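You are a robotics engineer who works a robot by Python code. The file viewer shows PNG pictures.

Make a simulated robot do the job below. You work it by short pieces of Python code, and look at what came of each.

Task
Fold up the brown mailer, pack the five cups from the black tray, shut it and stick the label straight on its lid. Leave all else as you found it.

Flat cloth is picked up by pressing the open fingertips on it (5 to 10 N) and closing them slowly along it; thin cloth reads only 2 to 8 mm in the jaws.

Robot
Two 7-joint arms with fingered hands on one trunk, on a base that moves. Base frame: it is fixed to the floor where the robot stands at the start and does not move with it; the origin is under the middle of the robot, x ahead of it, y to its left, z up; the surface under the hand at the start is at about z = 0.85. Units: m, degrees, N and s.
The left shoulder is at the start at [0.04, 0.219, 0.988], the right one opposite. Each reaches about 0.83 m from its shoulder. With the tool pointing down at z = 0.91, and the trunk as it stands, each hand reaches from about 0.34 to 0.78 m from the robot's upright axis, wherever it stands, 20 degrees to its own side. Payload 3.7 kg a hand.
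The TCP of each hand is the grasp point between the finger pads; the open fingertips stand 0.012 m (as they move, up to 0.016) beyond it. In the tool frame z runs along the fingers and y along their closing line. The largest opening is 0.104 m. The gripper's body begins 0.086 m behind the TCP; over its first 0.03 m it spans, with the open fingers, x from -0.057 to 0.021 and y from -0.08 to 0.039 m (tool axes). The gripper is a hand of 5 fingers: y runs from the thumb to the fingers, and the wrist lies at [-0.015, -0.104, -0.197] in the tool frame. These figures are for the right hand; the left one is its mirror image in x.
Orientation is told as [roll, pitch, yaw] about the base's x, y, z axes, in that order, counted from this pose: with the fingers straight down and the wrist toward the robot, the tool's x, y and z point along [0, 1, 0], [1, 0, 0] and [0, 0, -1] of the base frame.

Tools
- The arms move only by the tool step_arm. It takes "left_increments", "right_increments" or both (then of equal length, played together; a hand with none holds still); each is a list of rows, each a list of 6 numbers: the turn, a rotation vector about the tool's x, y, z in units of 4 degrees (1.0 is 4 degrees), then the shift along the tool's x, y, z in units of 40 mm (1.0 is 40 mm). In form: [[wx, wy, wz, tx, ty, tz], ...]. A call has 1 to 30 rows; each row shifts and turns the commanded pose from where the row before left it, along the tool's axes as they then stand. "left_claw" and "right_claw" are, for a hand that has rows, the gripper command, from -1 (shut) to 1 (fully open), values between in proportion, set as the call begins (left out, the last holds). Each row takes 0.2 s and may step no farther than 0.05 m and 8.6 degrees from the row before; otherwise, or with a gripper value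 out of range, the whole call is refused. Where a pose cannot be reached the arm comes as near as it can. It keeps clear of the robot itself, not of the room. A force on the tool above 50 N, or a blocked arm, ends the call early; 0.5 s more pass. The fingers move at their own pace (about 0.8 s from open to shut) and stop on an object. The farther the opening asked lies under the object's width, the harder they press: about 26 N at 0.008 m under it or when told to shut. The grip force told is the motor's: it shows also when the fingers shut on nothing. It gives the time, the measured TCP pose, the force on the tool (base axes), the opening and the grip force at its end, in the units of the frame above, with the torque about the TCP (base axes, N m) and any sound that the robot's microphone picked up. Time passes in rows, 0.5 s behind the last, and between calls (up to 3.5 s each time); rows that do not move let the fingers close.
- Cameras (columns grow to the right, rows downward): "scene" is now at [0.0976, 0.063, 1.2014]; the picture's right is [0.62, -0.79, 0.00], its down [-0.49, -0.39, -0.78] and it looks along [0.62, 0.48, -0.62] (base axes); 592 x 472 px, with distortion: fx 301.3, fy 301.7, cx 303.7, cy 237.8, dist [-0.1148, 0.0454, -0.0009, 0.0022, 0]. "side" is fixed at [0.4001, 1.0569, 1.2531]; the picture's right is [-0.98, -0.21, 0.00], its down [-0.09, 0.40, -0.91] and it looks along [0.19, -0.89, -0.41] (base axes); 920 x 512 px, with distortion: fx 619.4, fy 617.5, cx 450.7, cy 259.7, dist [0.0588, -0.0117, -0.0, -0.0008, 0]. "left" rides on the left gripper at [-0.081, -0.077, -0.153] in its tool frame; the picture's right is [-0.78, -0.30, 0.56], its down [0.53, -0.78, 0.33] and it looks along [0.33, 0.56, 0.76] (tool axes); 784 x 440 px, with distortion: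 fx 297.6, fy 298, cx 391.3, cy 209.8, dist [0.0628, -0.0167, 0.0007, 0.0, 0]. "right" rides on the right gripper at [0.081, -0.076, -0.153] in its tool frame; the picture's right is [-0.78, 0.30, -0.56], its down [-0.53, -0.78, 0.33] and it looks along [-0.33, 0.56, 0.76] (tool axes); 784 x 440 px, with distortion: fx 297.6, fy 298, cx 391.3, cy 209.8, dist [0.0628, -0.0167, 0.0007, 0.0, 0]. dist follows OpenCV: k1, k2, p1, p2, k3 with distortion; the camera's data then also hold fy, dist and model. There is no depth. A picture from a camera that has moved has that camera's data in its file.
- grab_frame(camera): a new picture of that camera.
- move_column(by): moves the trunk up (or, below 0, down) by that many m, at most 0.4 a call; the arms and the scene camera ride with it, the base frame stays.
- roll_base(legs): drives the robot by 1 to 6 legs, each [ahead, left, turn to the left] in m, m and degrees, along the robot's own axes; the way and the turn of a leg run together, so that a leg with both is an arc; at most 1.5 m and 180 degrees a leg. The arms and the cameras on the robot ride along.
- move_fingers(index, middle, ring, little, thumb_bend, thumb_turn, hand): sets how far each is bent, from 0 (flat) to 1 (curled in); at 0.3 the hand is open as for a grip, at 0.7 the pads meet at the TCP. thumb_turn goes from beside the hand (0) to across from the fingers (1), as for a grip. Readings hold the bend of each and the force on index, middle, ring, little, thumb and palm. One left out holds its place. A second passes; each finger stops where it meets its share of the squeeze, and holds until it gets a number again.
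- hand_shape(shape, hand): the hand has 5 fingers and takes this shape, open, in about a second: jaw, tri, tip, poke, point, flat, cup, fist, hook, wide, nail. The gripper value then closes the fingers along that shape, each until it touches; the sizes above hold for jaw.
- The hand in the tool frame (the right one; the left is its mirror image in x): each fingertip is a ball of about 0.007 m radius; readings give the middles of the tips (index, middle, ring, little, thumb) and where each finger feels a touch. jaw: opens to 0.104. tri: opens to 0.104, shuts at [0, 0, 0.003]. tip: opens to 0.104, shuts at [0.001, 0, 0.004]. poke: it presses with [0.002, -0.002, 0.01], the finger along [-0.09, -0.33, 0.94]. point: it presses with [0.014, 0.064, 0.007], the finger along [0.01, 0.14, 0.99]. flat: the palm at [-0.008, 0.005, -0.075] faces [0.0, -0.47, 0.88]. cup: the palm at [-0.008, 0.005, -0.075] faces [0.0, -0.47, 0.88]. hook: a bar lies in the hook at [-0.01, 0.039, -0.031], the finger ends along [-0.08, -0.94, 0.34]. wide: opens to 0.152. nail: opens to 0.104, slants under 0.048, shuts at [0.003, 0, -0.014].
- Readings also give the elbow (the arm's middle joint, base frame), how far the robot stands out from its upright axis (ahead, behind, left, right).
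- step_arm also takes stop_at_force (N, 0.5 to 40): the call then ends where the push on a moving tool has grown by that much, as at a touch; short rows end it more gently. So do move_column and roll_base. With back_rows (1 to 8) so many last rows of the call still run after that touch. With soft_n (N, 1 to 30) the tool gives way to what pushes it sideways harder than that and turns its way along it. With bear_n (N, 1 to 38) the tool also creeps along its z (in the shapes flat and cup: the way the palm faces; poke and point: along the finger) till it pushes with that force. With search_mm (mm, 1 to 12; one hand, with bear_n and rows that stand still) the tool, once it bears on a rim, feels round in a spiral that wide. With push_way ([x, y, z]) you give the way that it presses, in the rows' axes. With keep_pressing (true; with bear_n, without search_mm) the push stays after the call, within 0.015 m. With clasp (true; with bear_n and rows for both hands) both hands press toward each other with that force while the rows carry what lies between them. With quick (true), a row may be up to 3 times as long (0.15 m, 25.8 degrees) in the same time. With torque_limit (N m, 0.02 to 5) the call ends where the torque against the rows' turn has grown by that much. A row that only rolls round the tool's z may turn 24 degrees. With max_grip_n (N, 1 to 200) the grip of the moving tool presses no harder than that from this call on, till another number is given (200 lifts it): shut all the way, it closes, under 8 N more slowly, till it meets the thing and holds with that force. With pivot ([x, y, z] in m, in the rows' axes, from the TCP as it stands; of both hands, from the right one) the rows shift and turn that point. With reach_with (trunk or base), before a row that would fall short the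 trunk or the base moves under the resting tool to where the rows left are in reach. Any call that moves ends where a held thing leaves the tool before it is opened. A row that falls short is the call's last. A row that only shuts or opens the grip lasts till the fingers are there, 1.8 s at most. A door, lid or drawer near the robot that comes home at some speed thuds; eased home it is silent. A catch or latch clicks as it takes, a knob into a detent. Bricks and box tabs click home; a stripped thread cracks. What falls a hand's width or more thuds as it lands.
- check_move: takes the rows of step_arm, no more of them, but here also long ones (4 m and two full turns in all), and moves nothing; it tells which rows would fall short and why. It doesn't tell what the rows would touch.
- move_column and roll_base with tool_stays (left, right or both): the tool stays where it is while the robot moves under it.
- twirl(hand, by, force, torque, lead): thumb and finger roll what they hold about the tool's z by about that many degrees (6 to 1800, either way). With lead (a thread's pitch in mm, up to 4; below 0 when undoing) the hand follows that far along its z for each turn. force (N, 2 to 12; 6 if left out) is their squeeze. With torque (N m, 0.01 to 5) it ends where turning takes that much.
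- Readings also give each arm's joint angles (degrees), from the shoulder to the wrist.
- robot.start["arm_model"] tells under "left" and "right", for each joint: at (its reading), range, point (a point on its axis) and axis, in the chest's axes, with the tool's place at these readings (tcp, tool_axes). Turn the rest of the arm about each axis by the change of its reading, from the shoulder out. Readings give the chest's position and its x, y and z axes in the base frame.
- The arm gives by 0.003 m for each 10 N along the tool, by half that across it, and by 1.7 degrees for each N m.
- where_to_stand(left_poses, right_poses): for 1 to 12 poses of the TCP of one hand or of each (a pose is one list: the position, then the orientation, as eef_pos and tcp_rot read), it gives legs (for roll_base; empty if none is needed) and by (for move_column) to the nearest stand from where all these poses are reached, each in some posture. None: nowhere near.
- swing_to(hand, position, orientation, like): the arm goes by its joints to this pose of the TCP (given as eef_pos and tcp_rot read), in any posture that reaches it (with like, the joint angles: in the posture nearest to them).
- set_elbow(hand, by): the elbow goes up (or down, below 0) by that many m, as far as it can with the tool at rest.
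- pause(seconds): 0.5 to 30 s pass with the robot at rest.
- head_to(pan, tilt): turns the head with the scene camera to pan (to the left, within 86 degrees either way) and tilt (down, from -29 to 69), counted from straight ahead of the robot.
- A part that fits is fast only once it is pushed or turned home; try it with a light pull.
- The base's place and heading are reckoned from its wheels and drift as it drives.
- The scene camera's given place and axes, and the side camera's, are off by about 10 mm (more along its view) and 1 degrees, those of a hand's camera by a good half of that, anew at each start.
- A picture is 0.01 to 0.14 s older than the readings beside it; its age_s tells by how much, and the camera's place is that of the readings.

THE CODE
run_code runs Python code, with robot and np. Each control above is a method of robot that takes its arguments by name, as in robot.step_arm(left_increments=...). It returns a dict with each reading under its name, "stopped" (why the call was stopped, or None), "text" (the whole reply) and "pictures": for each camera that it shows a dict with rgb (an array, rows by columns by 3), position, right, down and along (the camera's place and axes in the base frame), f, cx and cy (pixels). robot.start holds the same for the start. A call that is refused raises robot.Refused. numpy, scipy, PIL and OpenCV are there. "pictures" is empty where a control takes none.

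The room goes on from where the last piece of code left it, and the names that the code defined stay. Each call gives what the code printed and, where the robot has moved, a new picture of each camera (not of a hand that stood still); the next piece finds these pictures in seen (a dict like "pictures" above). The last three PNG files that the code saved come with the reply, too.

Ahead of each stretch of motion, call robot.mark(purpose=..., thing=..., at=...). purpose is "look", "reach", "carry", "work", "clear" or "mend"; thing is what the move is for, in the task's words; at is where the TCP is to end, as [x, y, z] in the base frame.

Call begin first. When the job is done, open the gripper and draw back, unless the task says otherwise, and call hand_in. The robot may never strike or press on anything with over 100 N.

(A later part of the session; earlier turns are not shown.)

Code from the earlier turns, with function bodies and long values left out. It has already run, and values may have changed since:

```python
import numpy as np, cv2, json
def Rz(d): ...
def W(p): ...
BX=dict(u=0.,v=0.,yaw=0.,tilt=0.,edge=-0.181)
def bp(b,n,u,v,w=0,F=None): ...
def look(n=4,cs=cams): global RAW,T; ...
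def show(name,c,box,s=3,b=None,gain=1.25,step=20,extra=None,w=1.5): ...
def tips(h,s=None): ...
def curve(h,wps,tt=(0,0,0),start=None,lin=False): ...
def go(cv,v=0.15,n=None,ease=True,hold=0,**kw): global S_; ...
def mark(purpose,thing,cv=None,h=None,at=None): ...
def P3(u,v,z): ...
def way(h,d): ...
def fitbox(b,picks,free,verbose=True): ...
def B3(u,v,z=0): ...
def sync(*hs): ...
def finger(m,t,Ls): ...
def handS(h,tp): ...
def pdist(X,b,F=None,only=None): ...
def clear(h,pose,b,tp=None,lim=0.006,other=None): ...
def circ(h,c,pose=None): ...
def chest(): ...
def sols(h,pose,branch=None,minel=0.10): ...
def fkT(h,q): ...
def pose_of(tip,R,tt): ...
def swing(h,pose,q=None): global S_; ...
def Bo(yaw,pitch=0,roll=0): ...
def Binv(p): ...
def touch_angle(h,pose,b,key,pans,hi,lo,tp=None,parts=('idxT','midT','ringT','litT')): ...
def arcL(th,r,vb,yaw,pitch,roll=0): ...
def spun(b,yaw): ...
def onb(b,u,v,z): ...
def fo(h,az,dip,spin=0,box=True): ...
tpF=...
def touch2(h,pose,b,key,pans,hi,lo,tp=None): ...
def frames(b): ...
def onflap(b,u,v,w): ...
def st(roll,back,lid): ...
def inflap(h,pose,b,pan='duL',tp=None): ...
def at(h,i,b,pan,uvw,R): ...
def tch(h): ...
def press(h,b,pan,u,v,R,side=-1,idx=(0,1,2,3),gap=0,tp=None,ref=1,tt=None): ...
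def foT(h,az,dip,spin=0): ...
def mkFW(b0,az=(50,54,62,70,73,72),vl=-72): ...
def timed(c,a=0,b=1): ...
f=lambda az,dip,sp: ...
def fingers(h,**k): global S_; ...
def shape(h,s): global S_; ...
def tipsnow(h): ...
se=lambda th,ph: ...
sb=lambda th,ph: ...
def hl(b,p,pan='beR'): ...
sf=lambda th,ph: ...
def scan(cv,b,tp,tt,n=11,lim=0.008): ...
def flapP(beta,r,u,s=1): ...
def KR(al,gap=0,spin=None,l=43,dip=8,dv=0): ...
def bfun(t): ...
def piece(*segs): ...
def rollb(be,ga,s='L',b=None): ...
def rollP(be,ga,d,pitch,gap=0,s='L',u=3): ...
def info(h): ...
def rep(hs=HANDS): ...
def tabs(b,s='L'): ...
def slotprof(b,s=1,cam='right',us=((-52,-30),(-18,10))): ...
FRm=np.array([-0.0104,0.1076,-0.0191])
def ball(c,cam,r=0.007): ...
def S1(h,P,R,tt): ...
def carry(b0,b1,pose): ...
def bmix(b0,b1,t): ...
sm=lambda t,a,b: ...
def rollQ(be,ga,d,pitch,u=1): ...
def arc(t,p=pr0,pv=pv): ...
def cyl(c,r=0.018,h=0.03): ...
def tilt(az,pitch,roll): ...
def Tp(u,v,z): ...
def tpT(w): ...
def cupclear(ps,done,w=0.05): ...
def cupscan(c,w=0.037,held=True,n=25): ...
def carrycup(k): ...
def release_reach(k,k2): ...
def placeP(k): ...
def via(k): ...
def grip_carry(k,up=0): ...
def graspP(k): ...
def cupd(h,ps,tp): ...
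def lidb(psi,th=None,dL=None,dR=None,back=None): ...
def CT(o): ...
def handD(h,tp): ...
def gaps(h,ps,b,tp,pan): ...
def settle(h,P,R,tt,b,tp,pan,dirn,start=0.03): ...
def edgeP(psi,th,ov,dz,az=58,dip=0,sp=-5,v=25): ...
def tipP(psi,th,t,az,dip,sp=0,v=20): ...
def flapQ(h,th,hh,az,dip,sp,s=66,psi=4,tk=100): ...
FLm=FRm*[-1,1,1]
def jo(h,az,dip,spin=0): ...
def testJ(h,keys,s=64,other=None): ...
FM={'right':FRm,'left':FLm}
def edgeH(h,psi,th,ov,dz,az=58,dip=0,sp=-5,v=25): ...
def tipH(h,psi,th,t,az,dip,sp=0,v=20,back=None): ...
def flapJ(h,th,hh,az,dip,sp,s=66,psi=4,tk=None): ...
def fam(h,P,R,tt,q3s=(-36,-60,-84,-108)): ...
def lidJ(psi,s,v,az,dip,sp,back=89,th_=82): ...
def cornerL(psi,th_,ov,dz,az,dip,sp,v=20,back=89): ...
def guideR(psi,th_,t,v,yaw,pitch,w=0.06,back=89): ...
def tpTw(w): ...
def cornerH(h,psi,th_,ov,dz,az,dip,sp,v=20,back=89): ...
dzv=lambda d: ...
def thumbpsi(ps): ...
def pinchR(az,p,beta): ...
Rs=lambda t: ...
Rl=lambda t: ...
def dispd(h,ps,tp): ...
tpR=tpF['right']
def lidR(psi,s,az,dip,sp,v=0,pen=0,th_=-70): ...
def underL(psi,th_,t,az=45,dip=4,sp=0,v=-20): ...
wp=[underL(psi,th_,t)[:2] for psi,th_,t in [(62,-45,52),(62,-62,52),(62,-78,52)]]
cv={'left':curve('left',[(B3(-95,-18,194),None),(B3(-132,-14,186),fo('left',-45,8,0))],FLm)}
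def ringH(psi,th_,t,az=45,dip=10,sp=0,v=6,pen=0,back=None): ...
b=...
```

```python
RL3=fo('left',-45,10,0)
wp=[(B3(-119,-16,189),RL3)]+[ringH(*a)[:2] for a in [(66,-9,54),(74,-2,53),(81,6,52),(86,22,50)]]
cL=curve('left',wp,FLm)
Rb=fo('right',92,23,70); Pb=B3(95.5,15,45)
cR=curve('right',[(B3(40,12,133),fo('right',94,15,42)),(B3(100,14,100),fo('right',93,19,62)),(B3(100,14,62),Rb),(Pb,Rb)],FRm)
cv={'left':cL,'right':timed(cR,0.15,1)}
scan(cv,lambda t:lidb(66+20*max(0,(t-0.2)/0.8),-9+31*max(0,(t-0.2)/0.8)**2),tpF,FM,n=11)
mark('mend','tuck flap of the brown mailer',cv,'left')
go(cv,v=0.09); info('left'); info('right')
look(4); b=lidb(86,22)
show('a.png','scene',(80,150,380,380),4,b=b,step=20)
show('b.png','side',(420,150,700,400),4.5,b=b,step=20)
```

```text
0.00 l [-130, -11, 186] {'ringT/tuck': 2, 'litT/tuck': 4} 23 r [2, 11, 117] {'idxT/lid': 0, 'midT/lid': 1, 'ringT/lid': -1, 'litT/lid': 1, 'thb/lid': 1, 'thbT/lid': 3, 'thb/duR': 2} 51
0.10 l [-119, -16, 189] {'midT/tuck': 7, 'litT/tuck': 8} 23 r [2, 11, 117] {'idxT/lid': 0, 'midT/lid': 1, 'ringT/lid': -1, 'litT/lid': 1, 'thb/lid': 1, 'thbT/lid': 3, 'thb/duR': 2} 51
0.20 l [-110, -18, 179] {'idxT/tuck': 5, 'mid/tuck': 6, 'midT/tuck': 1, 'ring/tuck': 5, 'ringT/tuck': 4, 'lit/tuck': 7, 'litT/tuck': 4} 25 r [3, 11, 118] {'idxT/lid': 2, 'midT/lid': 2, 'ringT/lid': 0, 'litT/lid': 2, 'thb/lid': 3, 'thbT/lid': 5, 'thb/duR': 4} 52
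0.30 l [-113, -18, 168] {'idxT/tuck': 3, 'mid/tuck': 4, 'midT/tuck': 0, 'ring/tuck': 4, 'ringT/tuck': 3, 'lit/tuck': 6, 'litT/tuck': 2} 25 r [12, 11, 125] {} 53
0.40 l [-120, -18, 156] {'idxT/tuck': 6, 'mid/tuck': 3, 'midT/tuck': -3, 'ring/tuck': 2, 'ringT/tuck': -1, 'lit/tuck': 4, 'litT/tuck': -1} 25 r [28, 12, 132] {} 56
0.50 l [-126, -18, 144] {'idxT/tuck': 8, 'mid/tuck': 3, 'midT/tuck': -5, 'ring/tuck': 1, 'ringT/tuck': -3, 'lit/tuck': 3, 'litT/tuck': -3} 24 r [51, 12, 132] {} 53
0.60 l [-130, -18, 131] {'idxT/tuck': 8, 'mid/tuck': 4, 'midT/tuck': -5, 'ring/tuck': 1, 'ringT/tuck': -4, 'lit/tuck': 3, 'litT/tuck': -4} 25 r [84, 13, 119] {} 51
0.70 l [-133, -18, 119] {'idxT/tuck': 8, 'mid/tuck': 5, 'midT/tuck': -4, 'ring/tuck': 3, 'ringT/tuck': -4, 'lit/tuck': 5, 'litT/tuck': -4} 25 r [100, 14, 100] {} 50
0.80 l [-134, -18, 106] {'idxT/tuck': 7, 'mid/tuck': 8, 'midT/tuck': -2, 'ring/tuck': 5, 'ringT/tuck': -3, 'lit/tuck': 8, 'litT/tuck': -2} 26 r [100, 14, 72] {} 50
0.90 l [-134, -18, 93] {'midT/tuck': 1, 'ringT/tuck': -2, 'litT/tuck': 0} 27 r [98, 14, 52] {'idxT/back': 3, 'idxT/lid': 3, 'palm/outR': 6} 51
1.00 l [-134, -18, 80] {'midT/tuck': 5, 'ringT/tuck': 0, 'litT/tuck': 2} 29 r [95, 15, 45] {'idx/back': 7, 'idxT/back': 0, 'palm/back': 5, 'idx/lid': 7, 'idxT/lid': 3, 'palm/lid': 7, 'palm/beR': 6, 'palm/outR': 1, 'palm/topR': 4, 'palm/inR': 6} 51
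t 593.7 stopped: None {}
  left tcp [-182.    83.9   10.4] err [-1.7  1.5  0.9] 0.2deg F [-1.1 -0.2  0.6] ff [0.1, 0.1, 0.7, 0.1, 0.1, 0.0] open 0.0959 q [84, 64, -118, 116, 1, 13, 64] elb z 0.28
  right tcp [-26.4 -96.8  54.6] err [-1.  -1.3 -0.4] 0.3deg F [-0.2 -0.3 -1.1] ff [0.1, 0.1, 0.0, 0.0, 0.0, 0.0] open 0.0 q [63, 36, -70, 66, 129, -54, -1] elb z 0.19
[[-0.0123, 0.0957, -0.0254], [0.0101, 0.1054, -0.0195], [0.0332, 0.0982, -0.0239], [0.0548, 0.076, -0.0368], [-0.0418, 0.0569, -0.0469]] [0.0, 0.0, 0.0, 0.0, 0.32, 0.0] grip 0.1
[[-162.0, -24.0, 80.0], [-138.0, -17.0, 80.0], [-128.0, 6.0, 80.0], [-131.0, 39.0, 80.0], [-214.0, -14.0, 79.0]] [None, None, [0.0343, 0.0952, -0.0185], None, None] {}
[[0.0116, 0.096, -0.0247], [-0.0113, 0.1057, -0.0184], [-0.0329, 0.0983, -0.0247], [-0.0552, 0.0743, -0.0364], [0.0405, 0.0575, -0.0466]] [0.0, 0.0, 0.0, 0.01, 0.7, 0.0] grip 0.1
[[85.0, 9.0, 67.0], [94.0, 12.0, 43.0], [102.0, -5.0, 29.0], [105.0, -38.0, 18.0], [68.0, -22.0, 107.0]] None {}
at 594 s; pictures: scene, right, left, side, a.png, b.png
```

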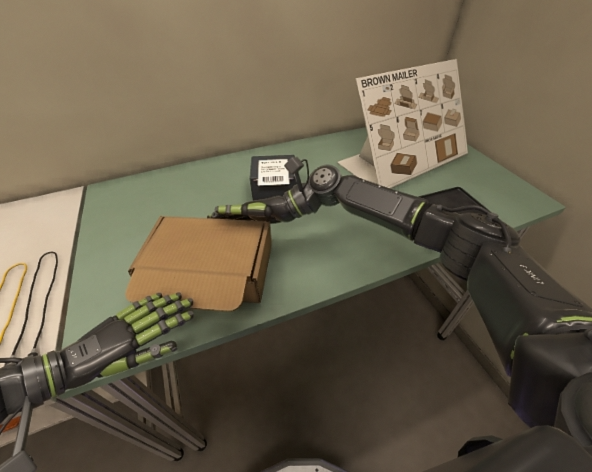

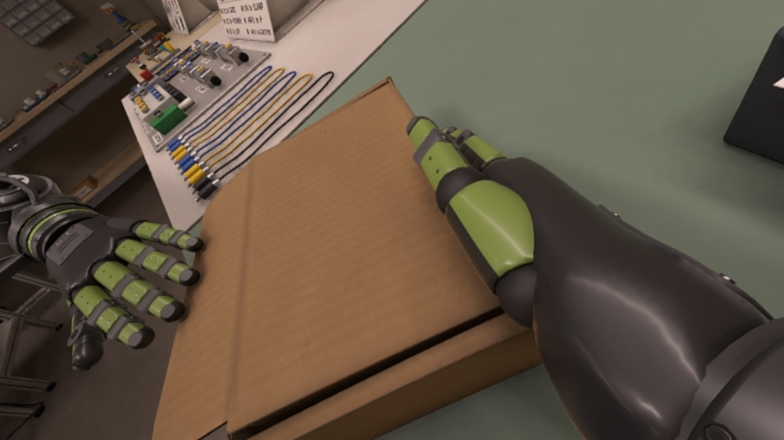

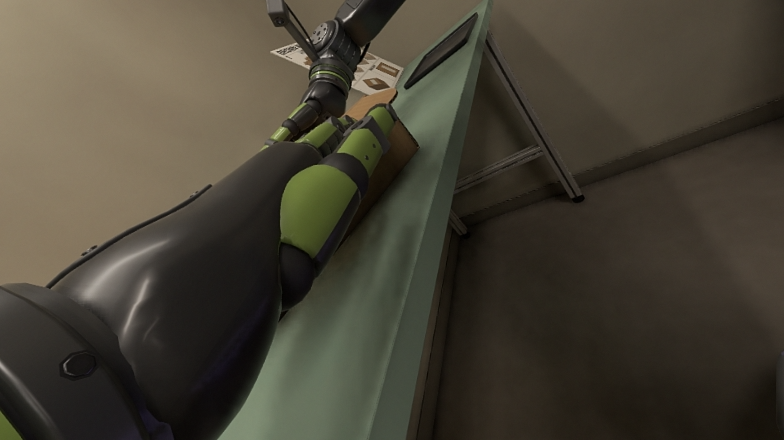

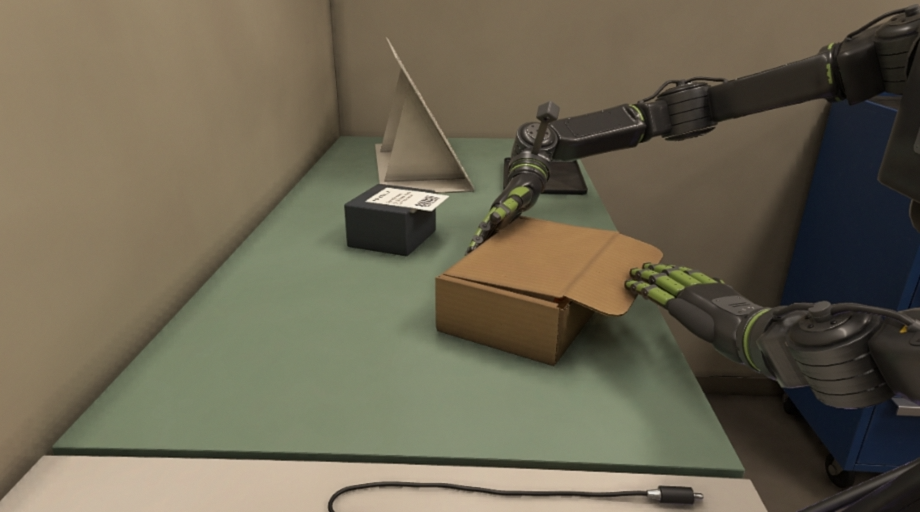

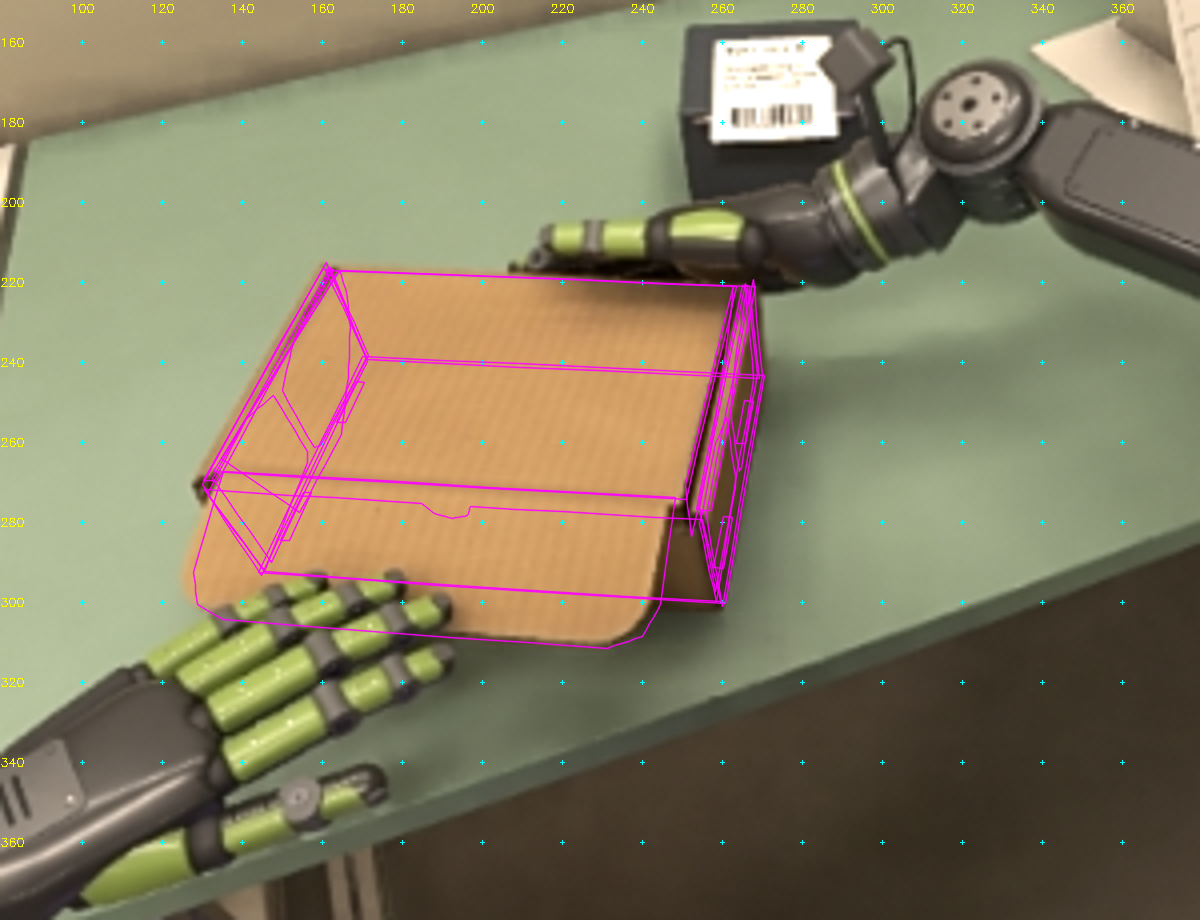

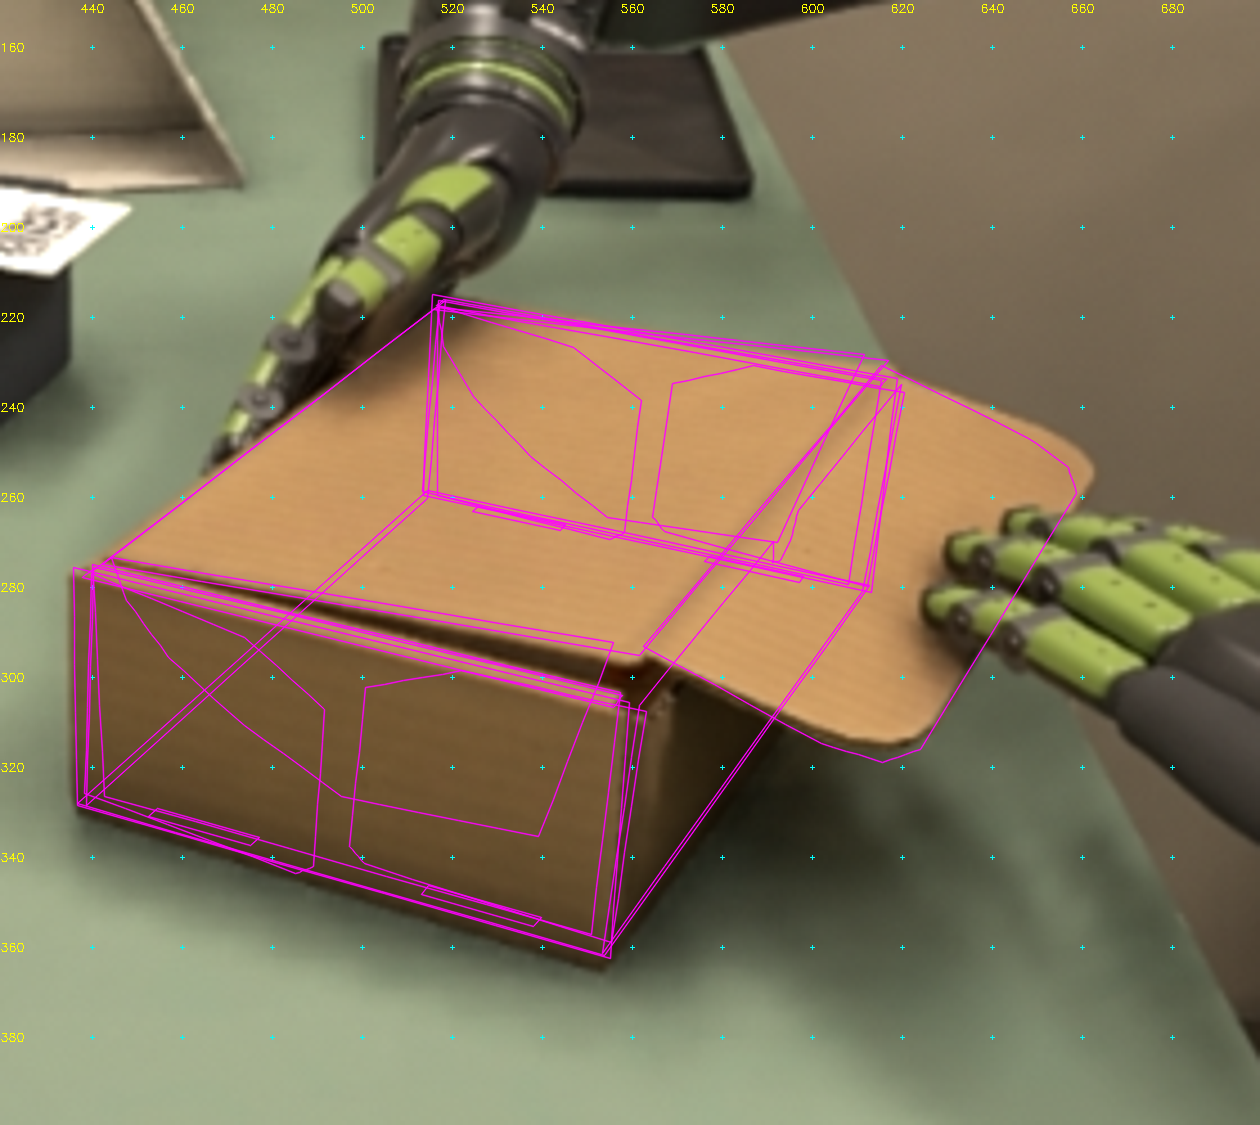

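```python
BX['front']=85
wp=[ringH(*a)[:2] for a in [(86,42,48),(83,61,45),(77,76,43),(69,87,41),(60,98,40)]]
cv={'left':curve('left',wp,FLm)}
mark('mend','tuck flap of the brown mailer',cv,'left')
go(cv,v=0.05); info('left'); info('right')
look(4); b=lidb(60,98)
show('a.png','scene',(80,150,380,380),4,b=b,step=20)
show('b.png','side',(420,150,700,400),4.5,b=b,step=20)
show('c.png','right',(60,40,560,440),2.4,b=b,step=50)
```

```text
t 596.0 stopped: None {}
  left tcp [-139.6   62.3   48.1] err [-1.6  0.3  0.4] 0.3deg F [0.2 0.5 1.4] ff [0.1, 0.5, 0.2, 0.0, 0.1, 0.1] open 0.0959 q [94, 56, -121, 112, 3, 14, 72] elb z 0.30
  right tcp [-26.  -97.4  54.9] err [-0.6 -1.9 -0.1] 0.3deg F [ 0.5 -1.7  0.1] ff [1.3, 0.1, 0.0, 0.0, 0.0, 0.1] open 0.0 q [63, 36, -70, 66, 129, -54, -1] elb z 0.19
[[-0.0123, 0.0957, -0.0254], [0.0111, 0.1065, -0.0197], [0.0326, 0.0975, -0.0242], [0.0548, 0.076, -0.0368], [-0.0418, 0.0569, -0.0469]] [0.0, 0.0, 0.0, 0.0, 0.32, 0.0] grip 0.1
[[-115.0, -26.0, 118.0], [-89.0, -18.0, 118.0], [-81.0, 4.0, 118.0], [-83.0, 38.0, 118.0], [-167.0, -15.0, 117.0]] [None, [0.0118, 0.1023, -0.0137], None, None, None] {}
[[0.0119, 0.0954, -0.0238], [-0.0113, 0.1057, -0.0184], [-0.0329, 0.0983, -0.0247], [-0.0552, 0.0743, -0.0364], [0.0405, 0.0575, -0.0466]] [0.01, 0.0, 0.0, 0.01, 0.7, 0.0] grip 0.0
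[[84.0, 9.0, 68.0], [95.0, 11.0, 44.0], [103.0, -5.0, 29.0], [105.0, -38.0, 18.0], [69.0, -22.0, 107.0]] [[0.0135, 0.0921, -0.0193], None, None, None, None] {}
at 596 s; pictures: scene, left, side, a.png, b.png, c.png
```

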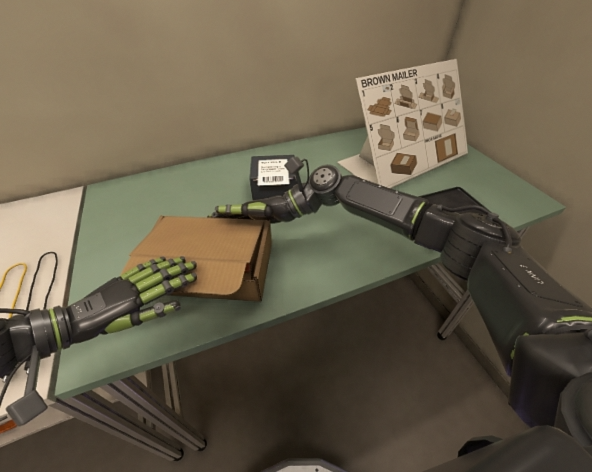

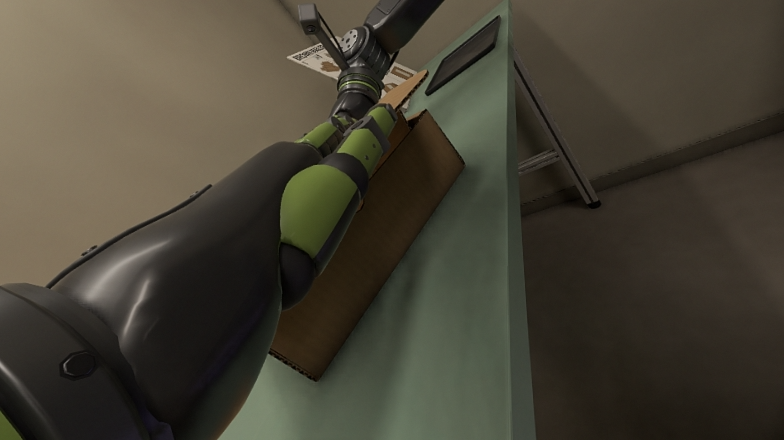

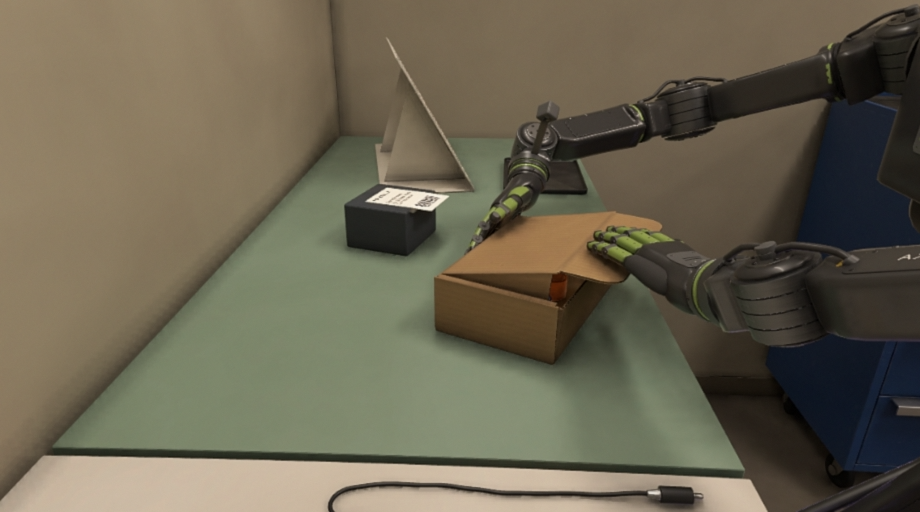

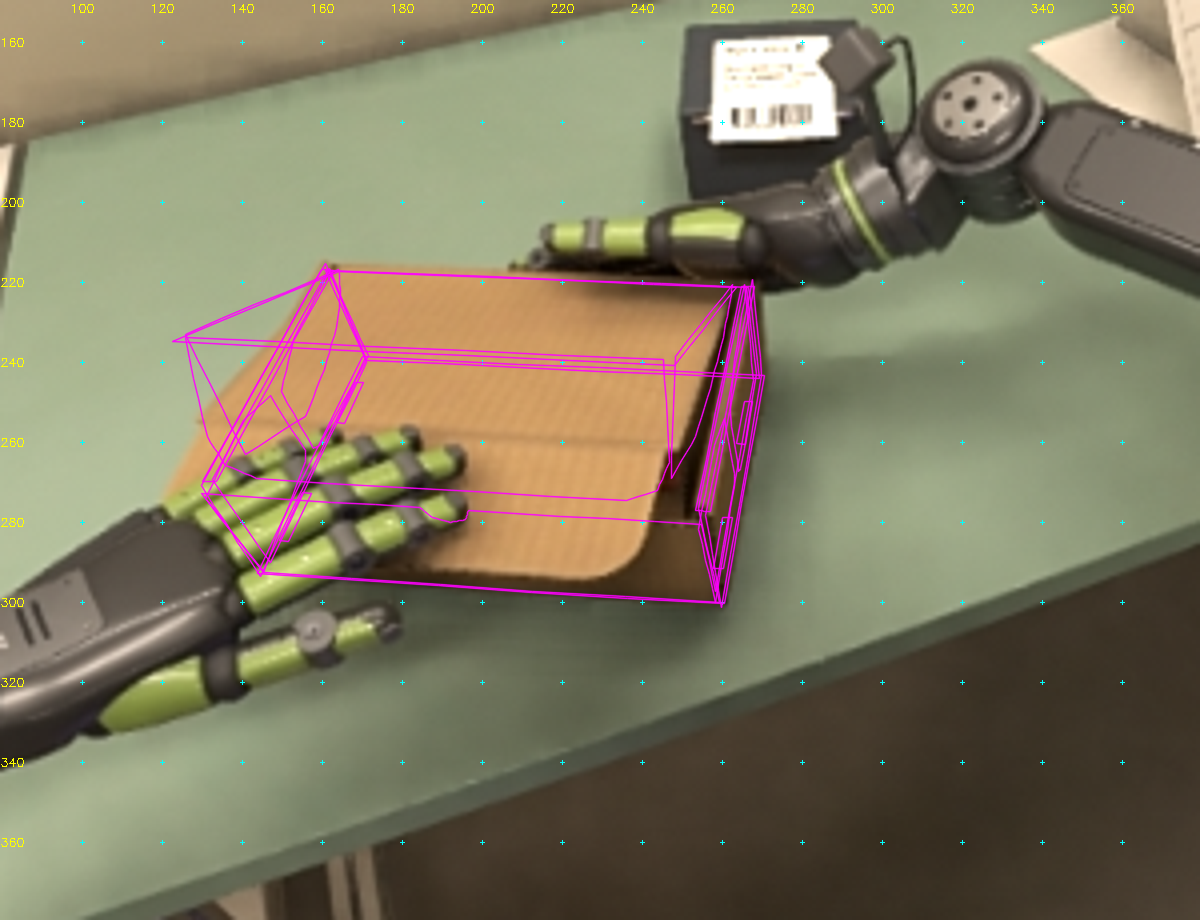

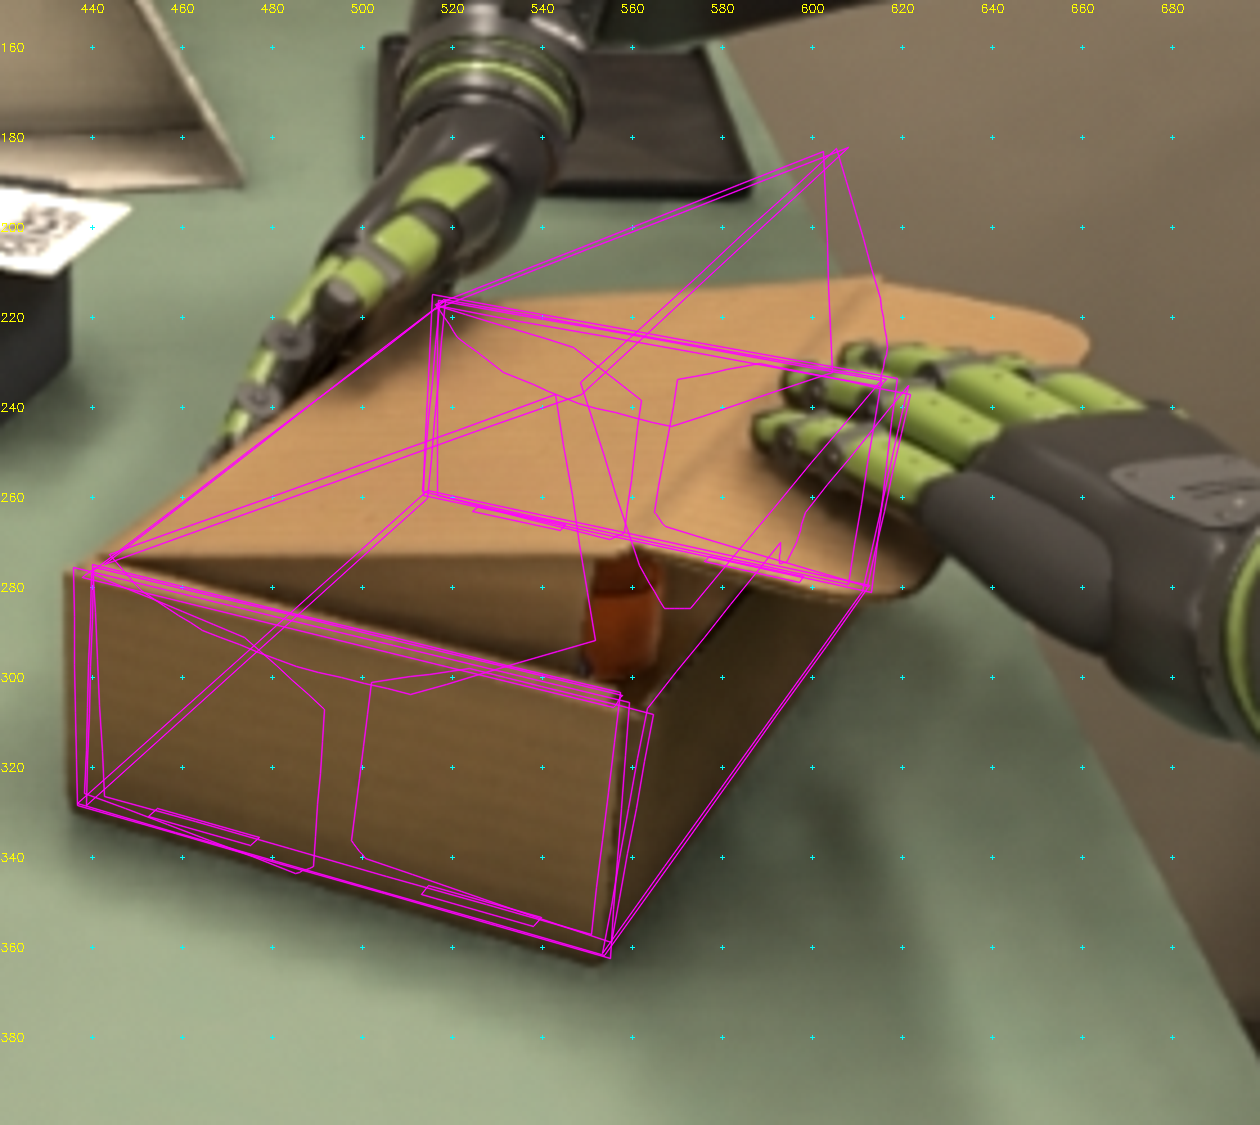

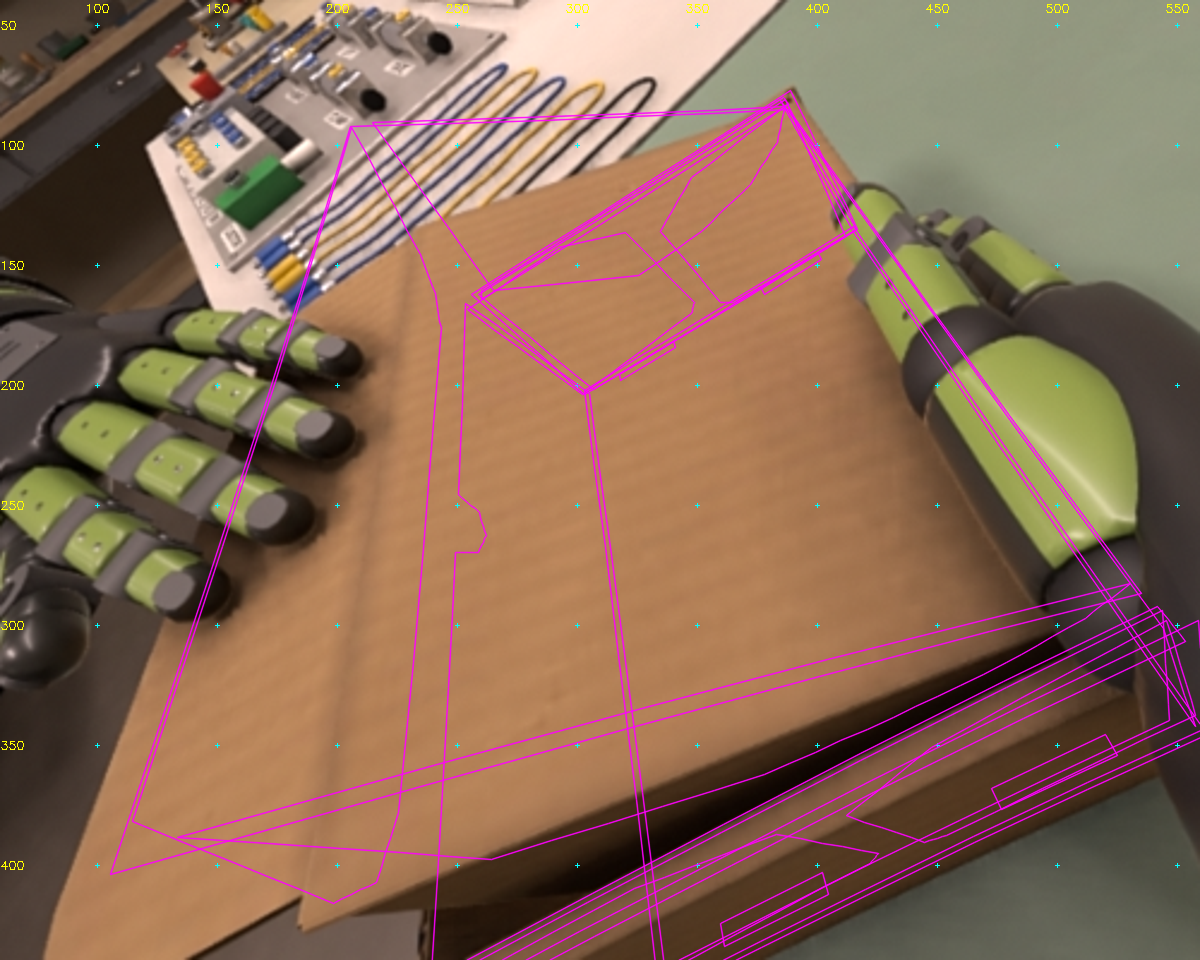

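```python
b=lidb(76.5,19)
fitbox(b,[('side','outL',-78,120.7,-1.5,(552.5,363.5)),('side','outL',78,120.7,-1.5,(435.5,329.5)),('side','outL',78,194.7,-1.5,(434,277)),('side','outL',-78,194.7,-1.5,(556.5,307)),('side','lid',302,111,-1.5,(559,271)),('side','lid',302,-111,-1.5,(615,210.5)),
('side','tuck',364,-100,0,(660,222)),('side','tuck',364,100,0,(613,282)),
('scene','outR',-78,-120.7,-1.5,(260,300.5)),('scene','lid',302,111,-1.5,(128.5,255)),('scene','lid',302,-111,-1.5,(249.5,262)),('scene','back',151,118,-1.5,(160.5,214.5))],['u','v','yaw','lid','tuck','back'])
BX.update({k:b[k] for k in('u','v','yaw','lid','tuck','back')})
print(np.round(Binv(tips('right'))).tolist(),np.round(Binv(tips('left'))).tolist())
for az,dip,sp,z in [(92,23,70,45),(95,20,85,45),(97,18,90,45),(99,16,92,44),(96,16,88,44),(100,20,90,45)]:
    R=fo('right',az,dip,sp); P=settle('right',B3(84,15,z),R,FRm,BX,tpR,'back',Rz(BX['yaw'])@[-1,0,0]); ps=(P-R@FRm,R); so=sols('right',ps,False,minel=0.05)
    print(az,dip,sp,np.round(Binv(ps[0]+tpR@R.T)).astype(int).tolist(),clear('right',ps,BX,tpR,lim=0.008),round(so[0][0]),np.round(so[0][1]).tolist(),dispd('right',ps,tpR))
```

```text
{'u': -0.0129, 'v': -0.0349, 'yaw': -25.9476, 'lid': 75.1965, 'tuck': 14.1532, 'back': 91.3795} [ 0.3  0.4 -1.  -0.3 -0.4 -0.7  0.6 -0.1 -2.   0.5 -0.3 -0.2 -0.1  0.2
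  4.1 -0.1  1.1  0.8 -0.6 -0.2 -0.3 -0.2  1.2  0.8]
[[84.0, 9.0, 68.0], [94.0, 11.0, 44.0], [102.0, -5.0, 29.0], [105.0, -38.0, 18.0], [68.0, -22.0, 107.0]] [[-115.0, -26.0, 118.0], [-90.0, -19.0, 118.0], [-82.0, 4.0, 118.0], [-84.0, 37.0, 118.0], [-168.0, -16.0, 117.0]]
92 23 70 [[85, 12, 68], [97, 13, 46], [102, -4, 29], [107, -36, 19], [70, -21, 108]] {'idx/back': 7, 'idxT/back': 0, 'palm/back': 4, 'idx/lid': 7, 'idxT/lid': 2, 'palm/lid': 6, 'palm/beR': 5, 'palm/duR': 8, 'palm/outR': 2, 'palm/topR': 5, 'palm/inR': 6} 52 [53.0, 31.0, -48.0, 65.0, 111.0, -63.0, 5.0] (('lit', np.float64(81.9)), ('lit', np.float64(99.3)))
95 20 85 [[85, 12, 70], [91, 13, 46], [91, -4, 28], [92, -35, 16], [78, -22, 111]] {'idx/back': 8, 'idxT/back': 0, 'midT/back': 6, 'palm/back': 0, 'ringT/back': 5, 'lit/back': 7, 'litT/back': 6, 'idx/lid': 8, 'idxT/lid': 1, 'palm/lid': 3, 'palm/beR': 1, 'palm/duR': 5, 'palm/outR': -3, 'palm/topR': 1, 'palm/inR': 3} 47 [51.0, 28.0, -42.0, 62.0, 114.0, -68.0, 13.0] (('flange', np.float64(87.8)), ('flange', np.float64(110.8)))
97 18 90 [[85, 11, 70], [89, 13, 45], [87, -3, 27], [88, -35, 14], [82, -24, 111]] {'litT/base': 8, 'idxT/back': 0, 'midT/back': 4, 'palm/back': 1, 'ringT/back': 1, 'lit/back': 6, 'litT/back': 2, 'idxT/lid': 1, 'palm/lid': 5, 'palm/beR': 1, 'palm/duR': 6, 'palm/outR': -1, 'palm/topR': 2, 'palm/inR': 4, 'litT/table': 7} 45 [51.0, 27.0, -42.0, 58.0, 118.0, -70.0, 13.0] (('flange', np.float64(82.1)), ('flange', np.float64(103.8)))
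99 16 92 [[85, 10, 69], [88, 13, 44], [86, -3, 26], [87, -34, 12], [85, -26, 109]] {'litT/base': 5, 'idxT/back': 0, 'midT/back': 3, 'palm/back': 3, 'ringT/back': 0, 'lit/back': 7, 'litT/back': 1, 'idxT/lid': 2, 'palm/lid': 7, 'palm/beR': 3, 'palm/outR': 2, 'palm/topR': 6, 'palm/inR': 7, 'litT/table': 4} 42 [52.0, 26.0, -42.0, 54.0, 121.0, -73.0, 10.0] (('flange', np.float64(74.8)), ('flange', np.float64(95.2)))
96 16 88 [[85, 10, 69], [90, 13, 44], [88, -2, 25], [89, -33, 12], [81, -26, 108]] {'litT/base': 7, 'idxT/back': 0, 'midT/back': 4, 'palm/back': 0, 'ringT/back': 3, 'lit/back': 6, 'litT/back': 3, 'idxT/lid': 2, 'palm/lid': 2, 'palm/beR': 0, 'palm/duR': 3, 'palm/outR': -2, 'palm/topR': 2, 'palm/inR': 2, 'litT/table': 4} 45 [50.0, 28.0, -42.0, 59.0, 119.0, -69.0, 9.0] (('flange', np.float64(83.1)), ('flange', np.float64(104.9)))
100 20 90 [[85, 12, 71], [89, 13, 46], [88, -4, 28], [90, -36, 16], [84, -22, 112]] {'idxT/back': 0, 'midT/back': 4, 'ringT/back': 2, 'litT/back': 4, 'palm/back': 8, 'idxT/lid': 1, 'palm/beR': 8, 'palm/outR': 6} 42 [56.0, 27.0, -48.0, 54.0, 121.0, -73.0, 11.0] (('flange', np.float64(73.9)), ('flange', np.float64(94.7)))
at 596 s; pictures: none, as the robot has not moved
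```

```python
sync('left')
Rb=fo('right',98,19,90); Pb=settle('right',B3(84,15,44.5),Rb,FRm,BX,tpR,'back',Rz(BX['yaw'])@[-1,0,0]); print(np.round(Binv(Pb)),clear('right',(Pb-Rb@FRm,Rb),BX,tpR,lim=0.006))
cR=curve('right',[(Pb+Rz(BX['yaw'])@[0.005,0,0],fo('right',96,21,81)),(Pb,Rb)],FRm)
wp=[ringH(p_,t_,s_,pen=pe)[:2] for p_,t_,s_,pe in [(80,15,40,0),(86,20,56,0),(88,45,56,2),(86,68,54,4),(83,86,52,5)]]
print([np.round(Binv(p)).tolist() for p,_ in wp])
cL=curve('left',wp,FLm); cv={'left':cL,'right':timed(cR,0,0.45)}
for t in (0.8,0.9,1): print({k:a for k,a in clear('left',cL[0](t),BX,tpF['left'],lim=0.025).items() if 'table' in k},sols('left',cL[0](t),True,minel=0.05)[0][0])
for t in np.linspace(0,1,5): print(clear('right',cR[0](t),BX,tpR,lim=0.002))
mark('mend','tuck flap of the brown mailer',cv,'left')
go(cv,v=0.06,hold=2); info('left'); info('right')
look(4); b=lidb(83,86)
show('a.png','scene',(80,150,380,380),4,b=b,step=20)
show('b.png','side',(420,150,700,400),4.5,b=b,step=20)
show('c.png','side',(520,260,640,380),9,b=None,step=10)
```

```text
[88. 15. 44.] {'idxT/back': 0, 'midT/back': 4, 'ringT/back': 2, 'palm/back': 3, 'litT/back': 3, 'idxT/lid': 1, 'palm/beR': 3, 'palm/outR': 1, 'palm/topR': 4}
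[[-121.0, -18.0, 108.0], [-139.0, -18.0, 80.0], [-129.0, -18.0, 48.0], [-111.0, -18.0, 40.0], [-96.0, -18.0, 44.0]]
{'flange/table': 23} 35.591654009159356
{'thb/table': 24, 'flange/table': 19} 38.275940249411875
{'flange/table': 23} 40.023197352244
{'idxT/back': -2, 'idxT/lid': 1, 'palm/outR': 1}
{'idxT/back': 0}
{'idxT/back': 1}
{'idxT/back': 1}
{'idxT/back': 0, 'ringT/back': 2, 'idxT/lid': 1, 'palm/outR': 1}
t 599.7 stopped: None {}
  left tcp [-145.5   65.3  -26.7] err [-1.4 -1.  -0.8] 0.7deg F [-4.   3.   0.6] ff [0.0, 0.0, 5.2, 0.0, 0.1, 0.0] open 0.0959 q [75, 55, -111, 104, 4, 16, 60] elb z 0.24
  right tcp [-24.9 -97.7  77.2] err [ 1.1 -3.6  0. ] 0.6deg F [ 4.6 -3.6  0. ] ff [2.3, 0.5, 0.4, 0.4, 0.1, 1.8] open 0.0 q [62, 33, -68, 57, 140, -63, 4] elb z 0.18
[[-0.0123, 0.0957, -0.0254], [0.0109, 0.1062, -0.0188], [0.032, 0.0952, -0.0214], [0.054, 0.0728, -0.0331], [-0.0418, 0.0569, -0.0469]] [0.0, 0.0, 0.02, 0.02, 0.32, 0.0] grip 0.0
[[-123.0, -26.0, 44.0], [-98.0, -19.0, 44.0], [-91.0, 4.0, 40.0], [-93.0, 37.0, 39.0], [-175.0, -16.0, 42.0]] [None, None, [0.0361, 0.1034, -0.0206], None, None] {}
[[0.0117, 0.0987, -0.0264], [-0.0113, 0.1061, -0.0204], [-0.0329, 0.0983, -0.0247], [-0.055, 0.0762, -0.0367], [0.0405, 0.0575, -0.0466]] [0.0, 0.0, 0.0, 0.0, 0.7, 0.0] grip 0.0
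[[92.0, 8.0, 70.0], [92.0, 10.0, 45.0], [92.0, -5.0, 28.0], [92.0, -36.0, 15.0], [85.0, -26.0, 112.0]] [[0.0117, 0.0945, -0.0205], [-0.0109, 0.1032, -0.0148], [-0.0319, 0.0951, -0.0186], None, None] {}
at 600 s; pictures: scene, right, left, side, a.png, b.png, c.png
```

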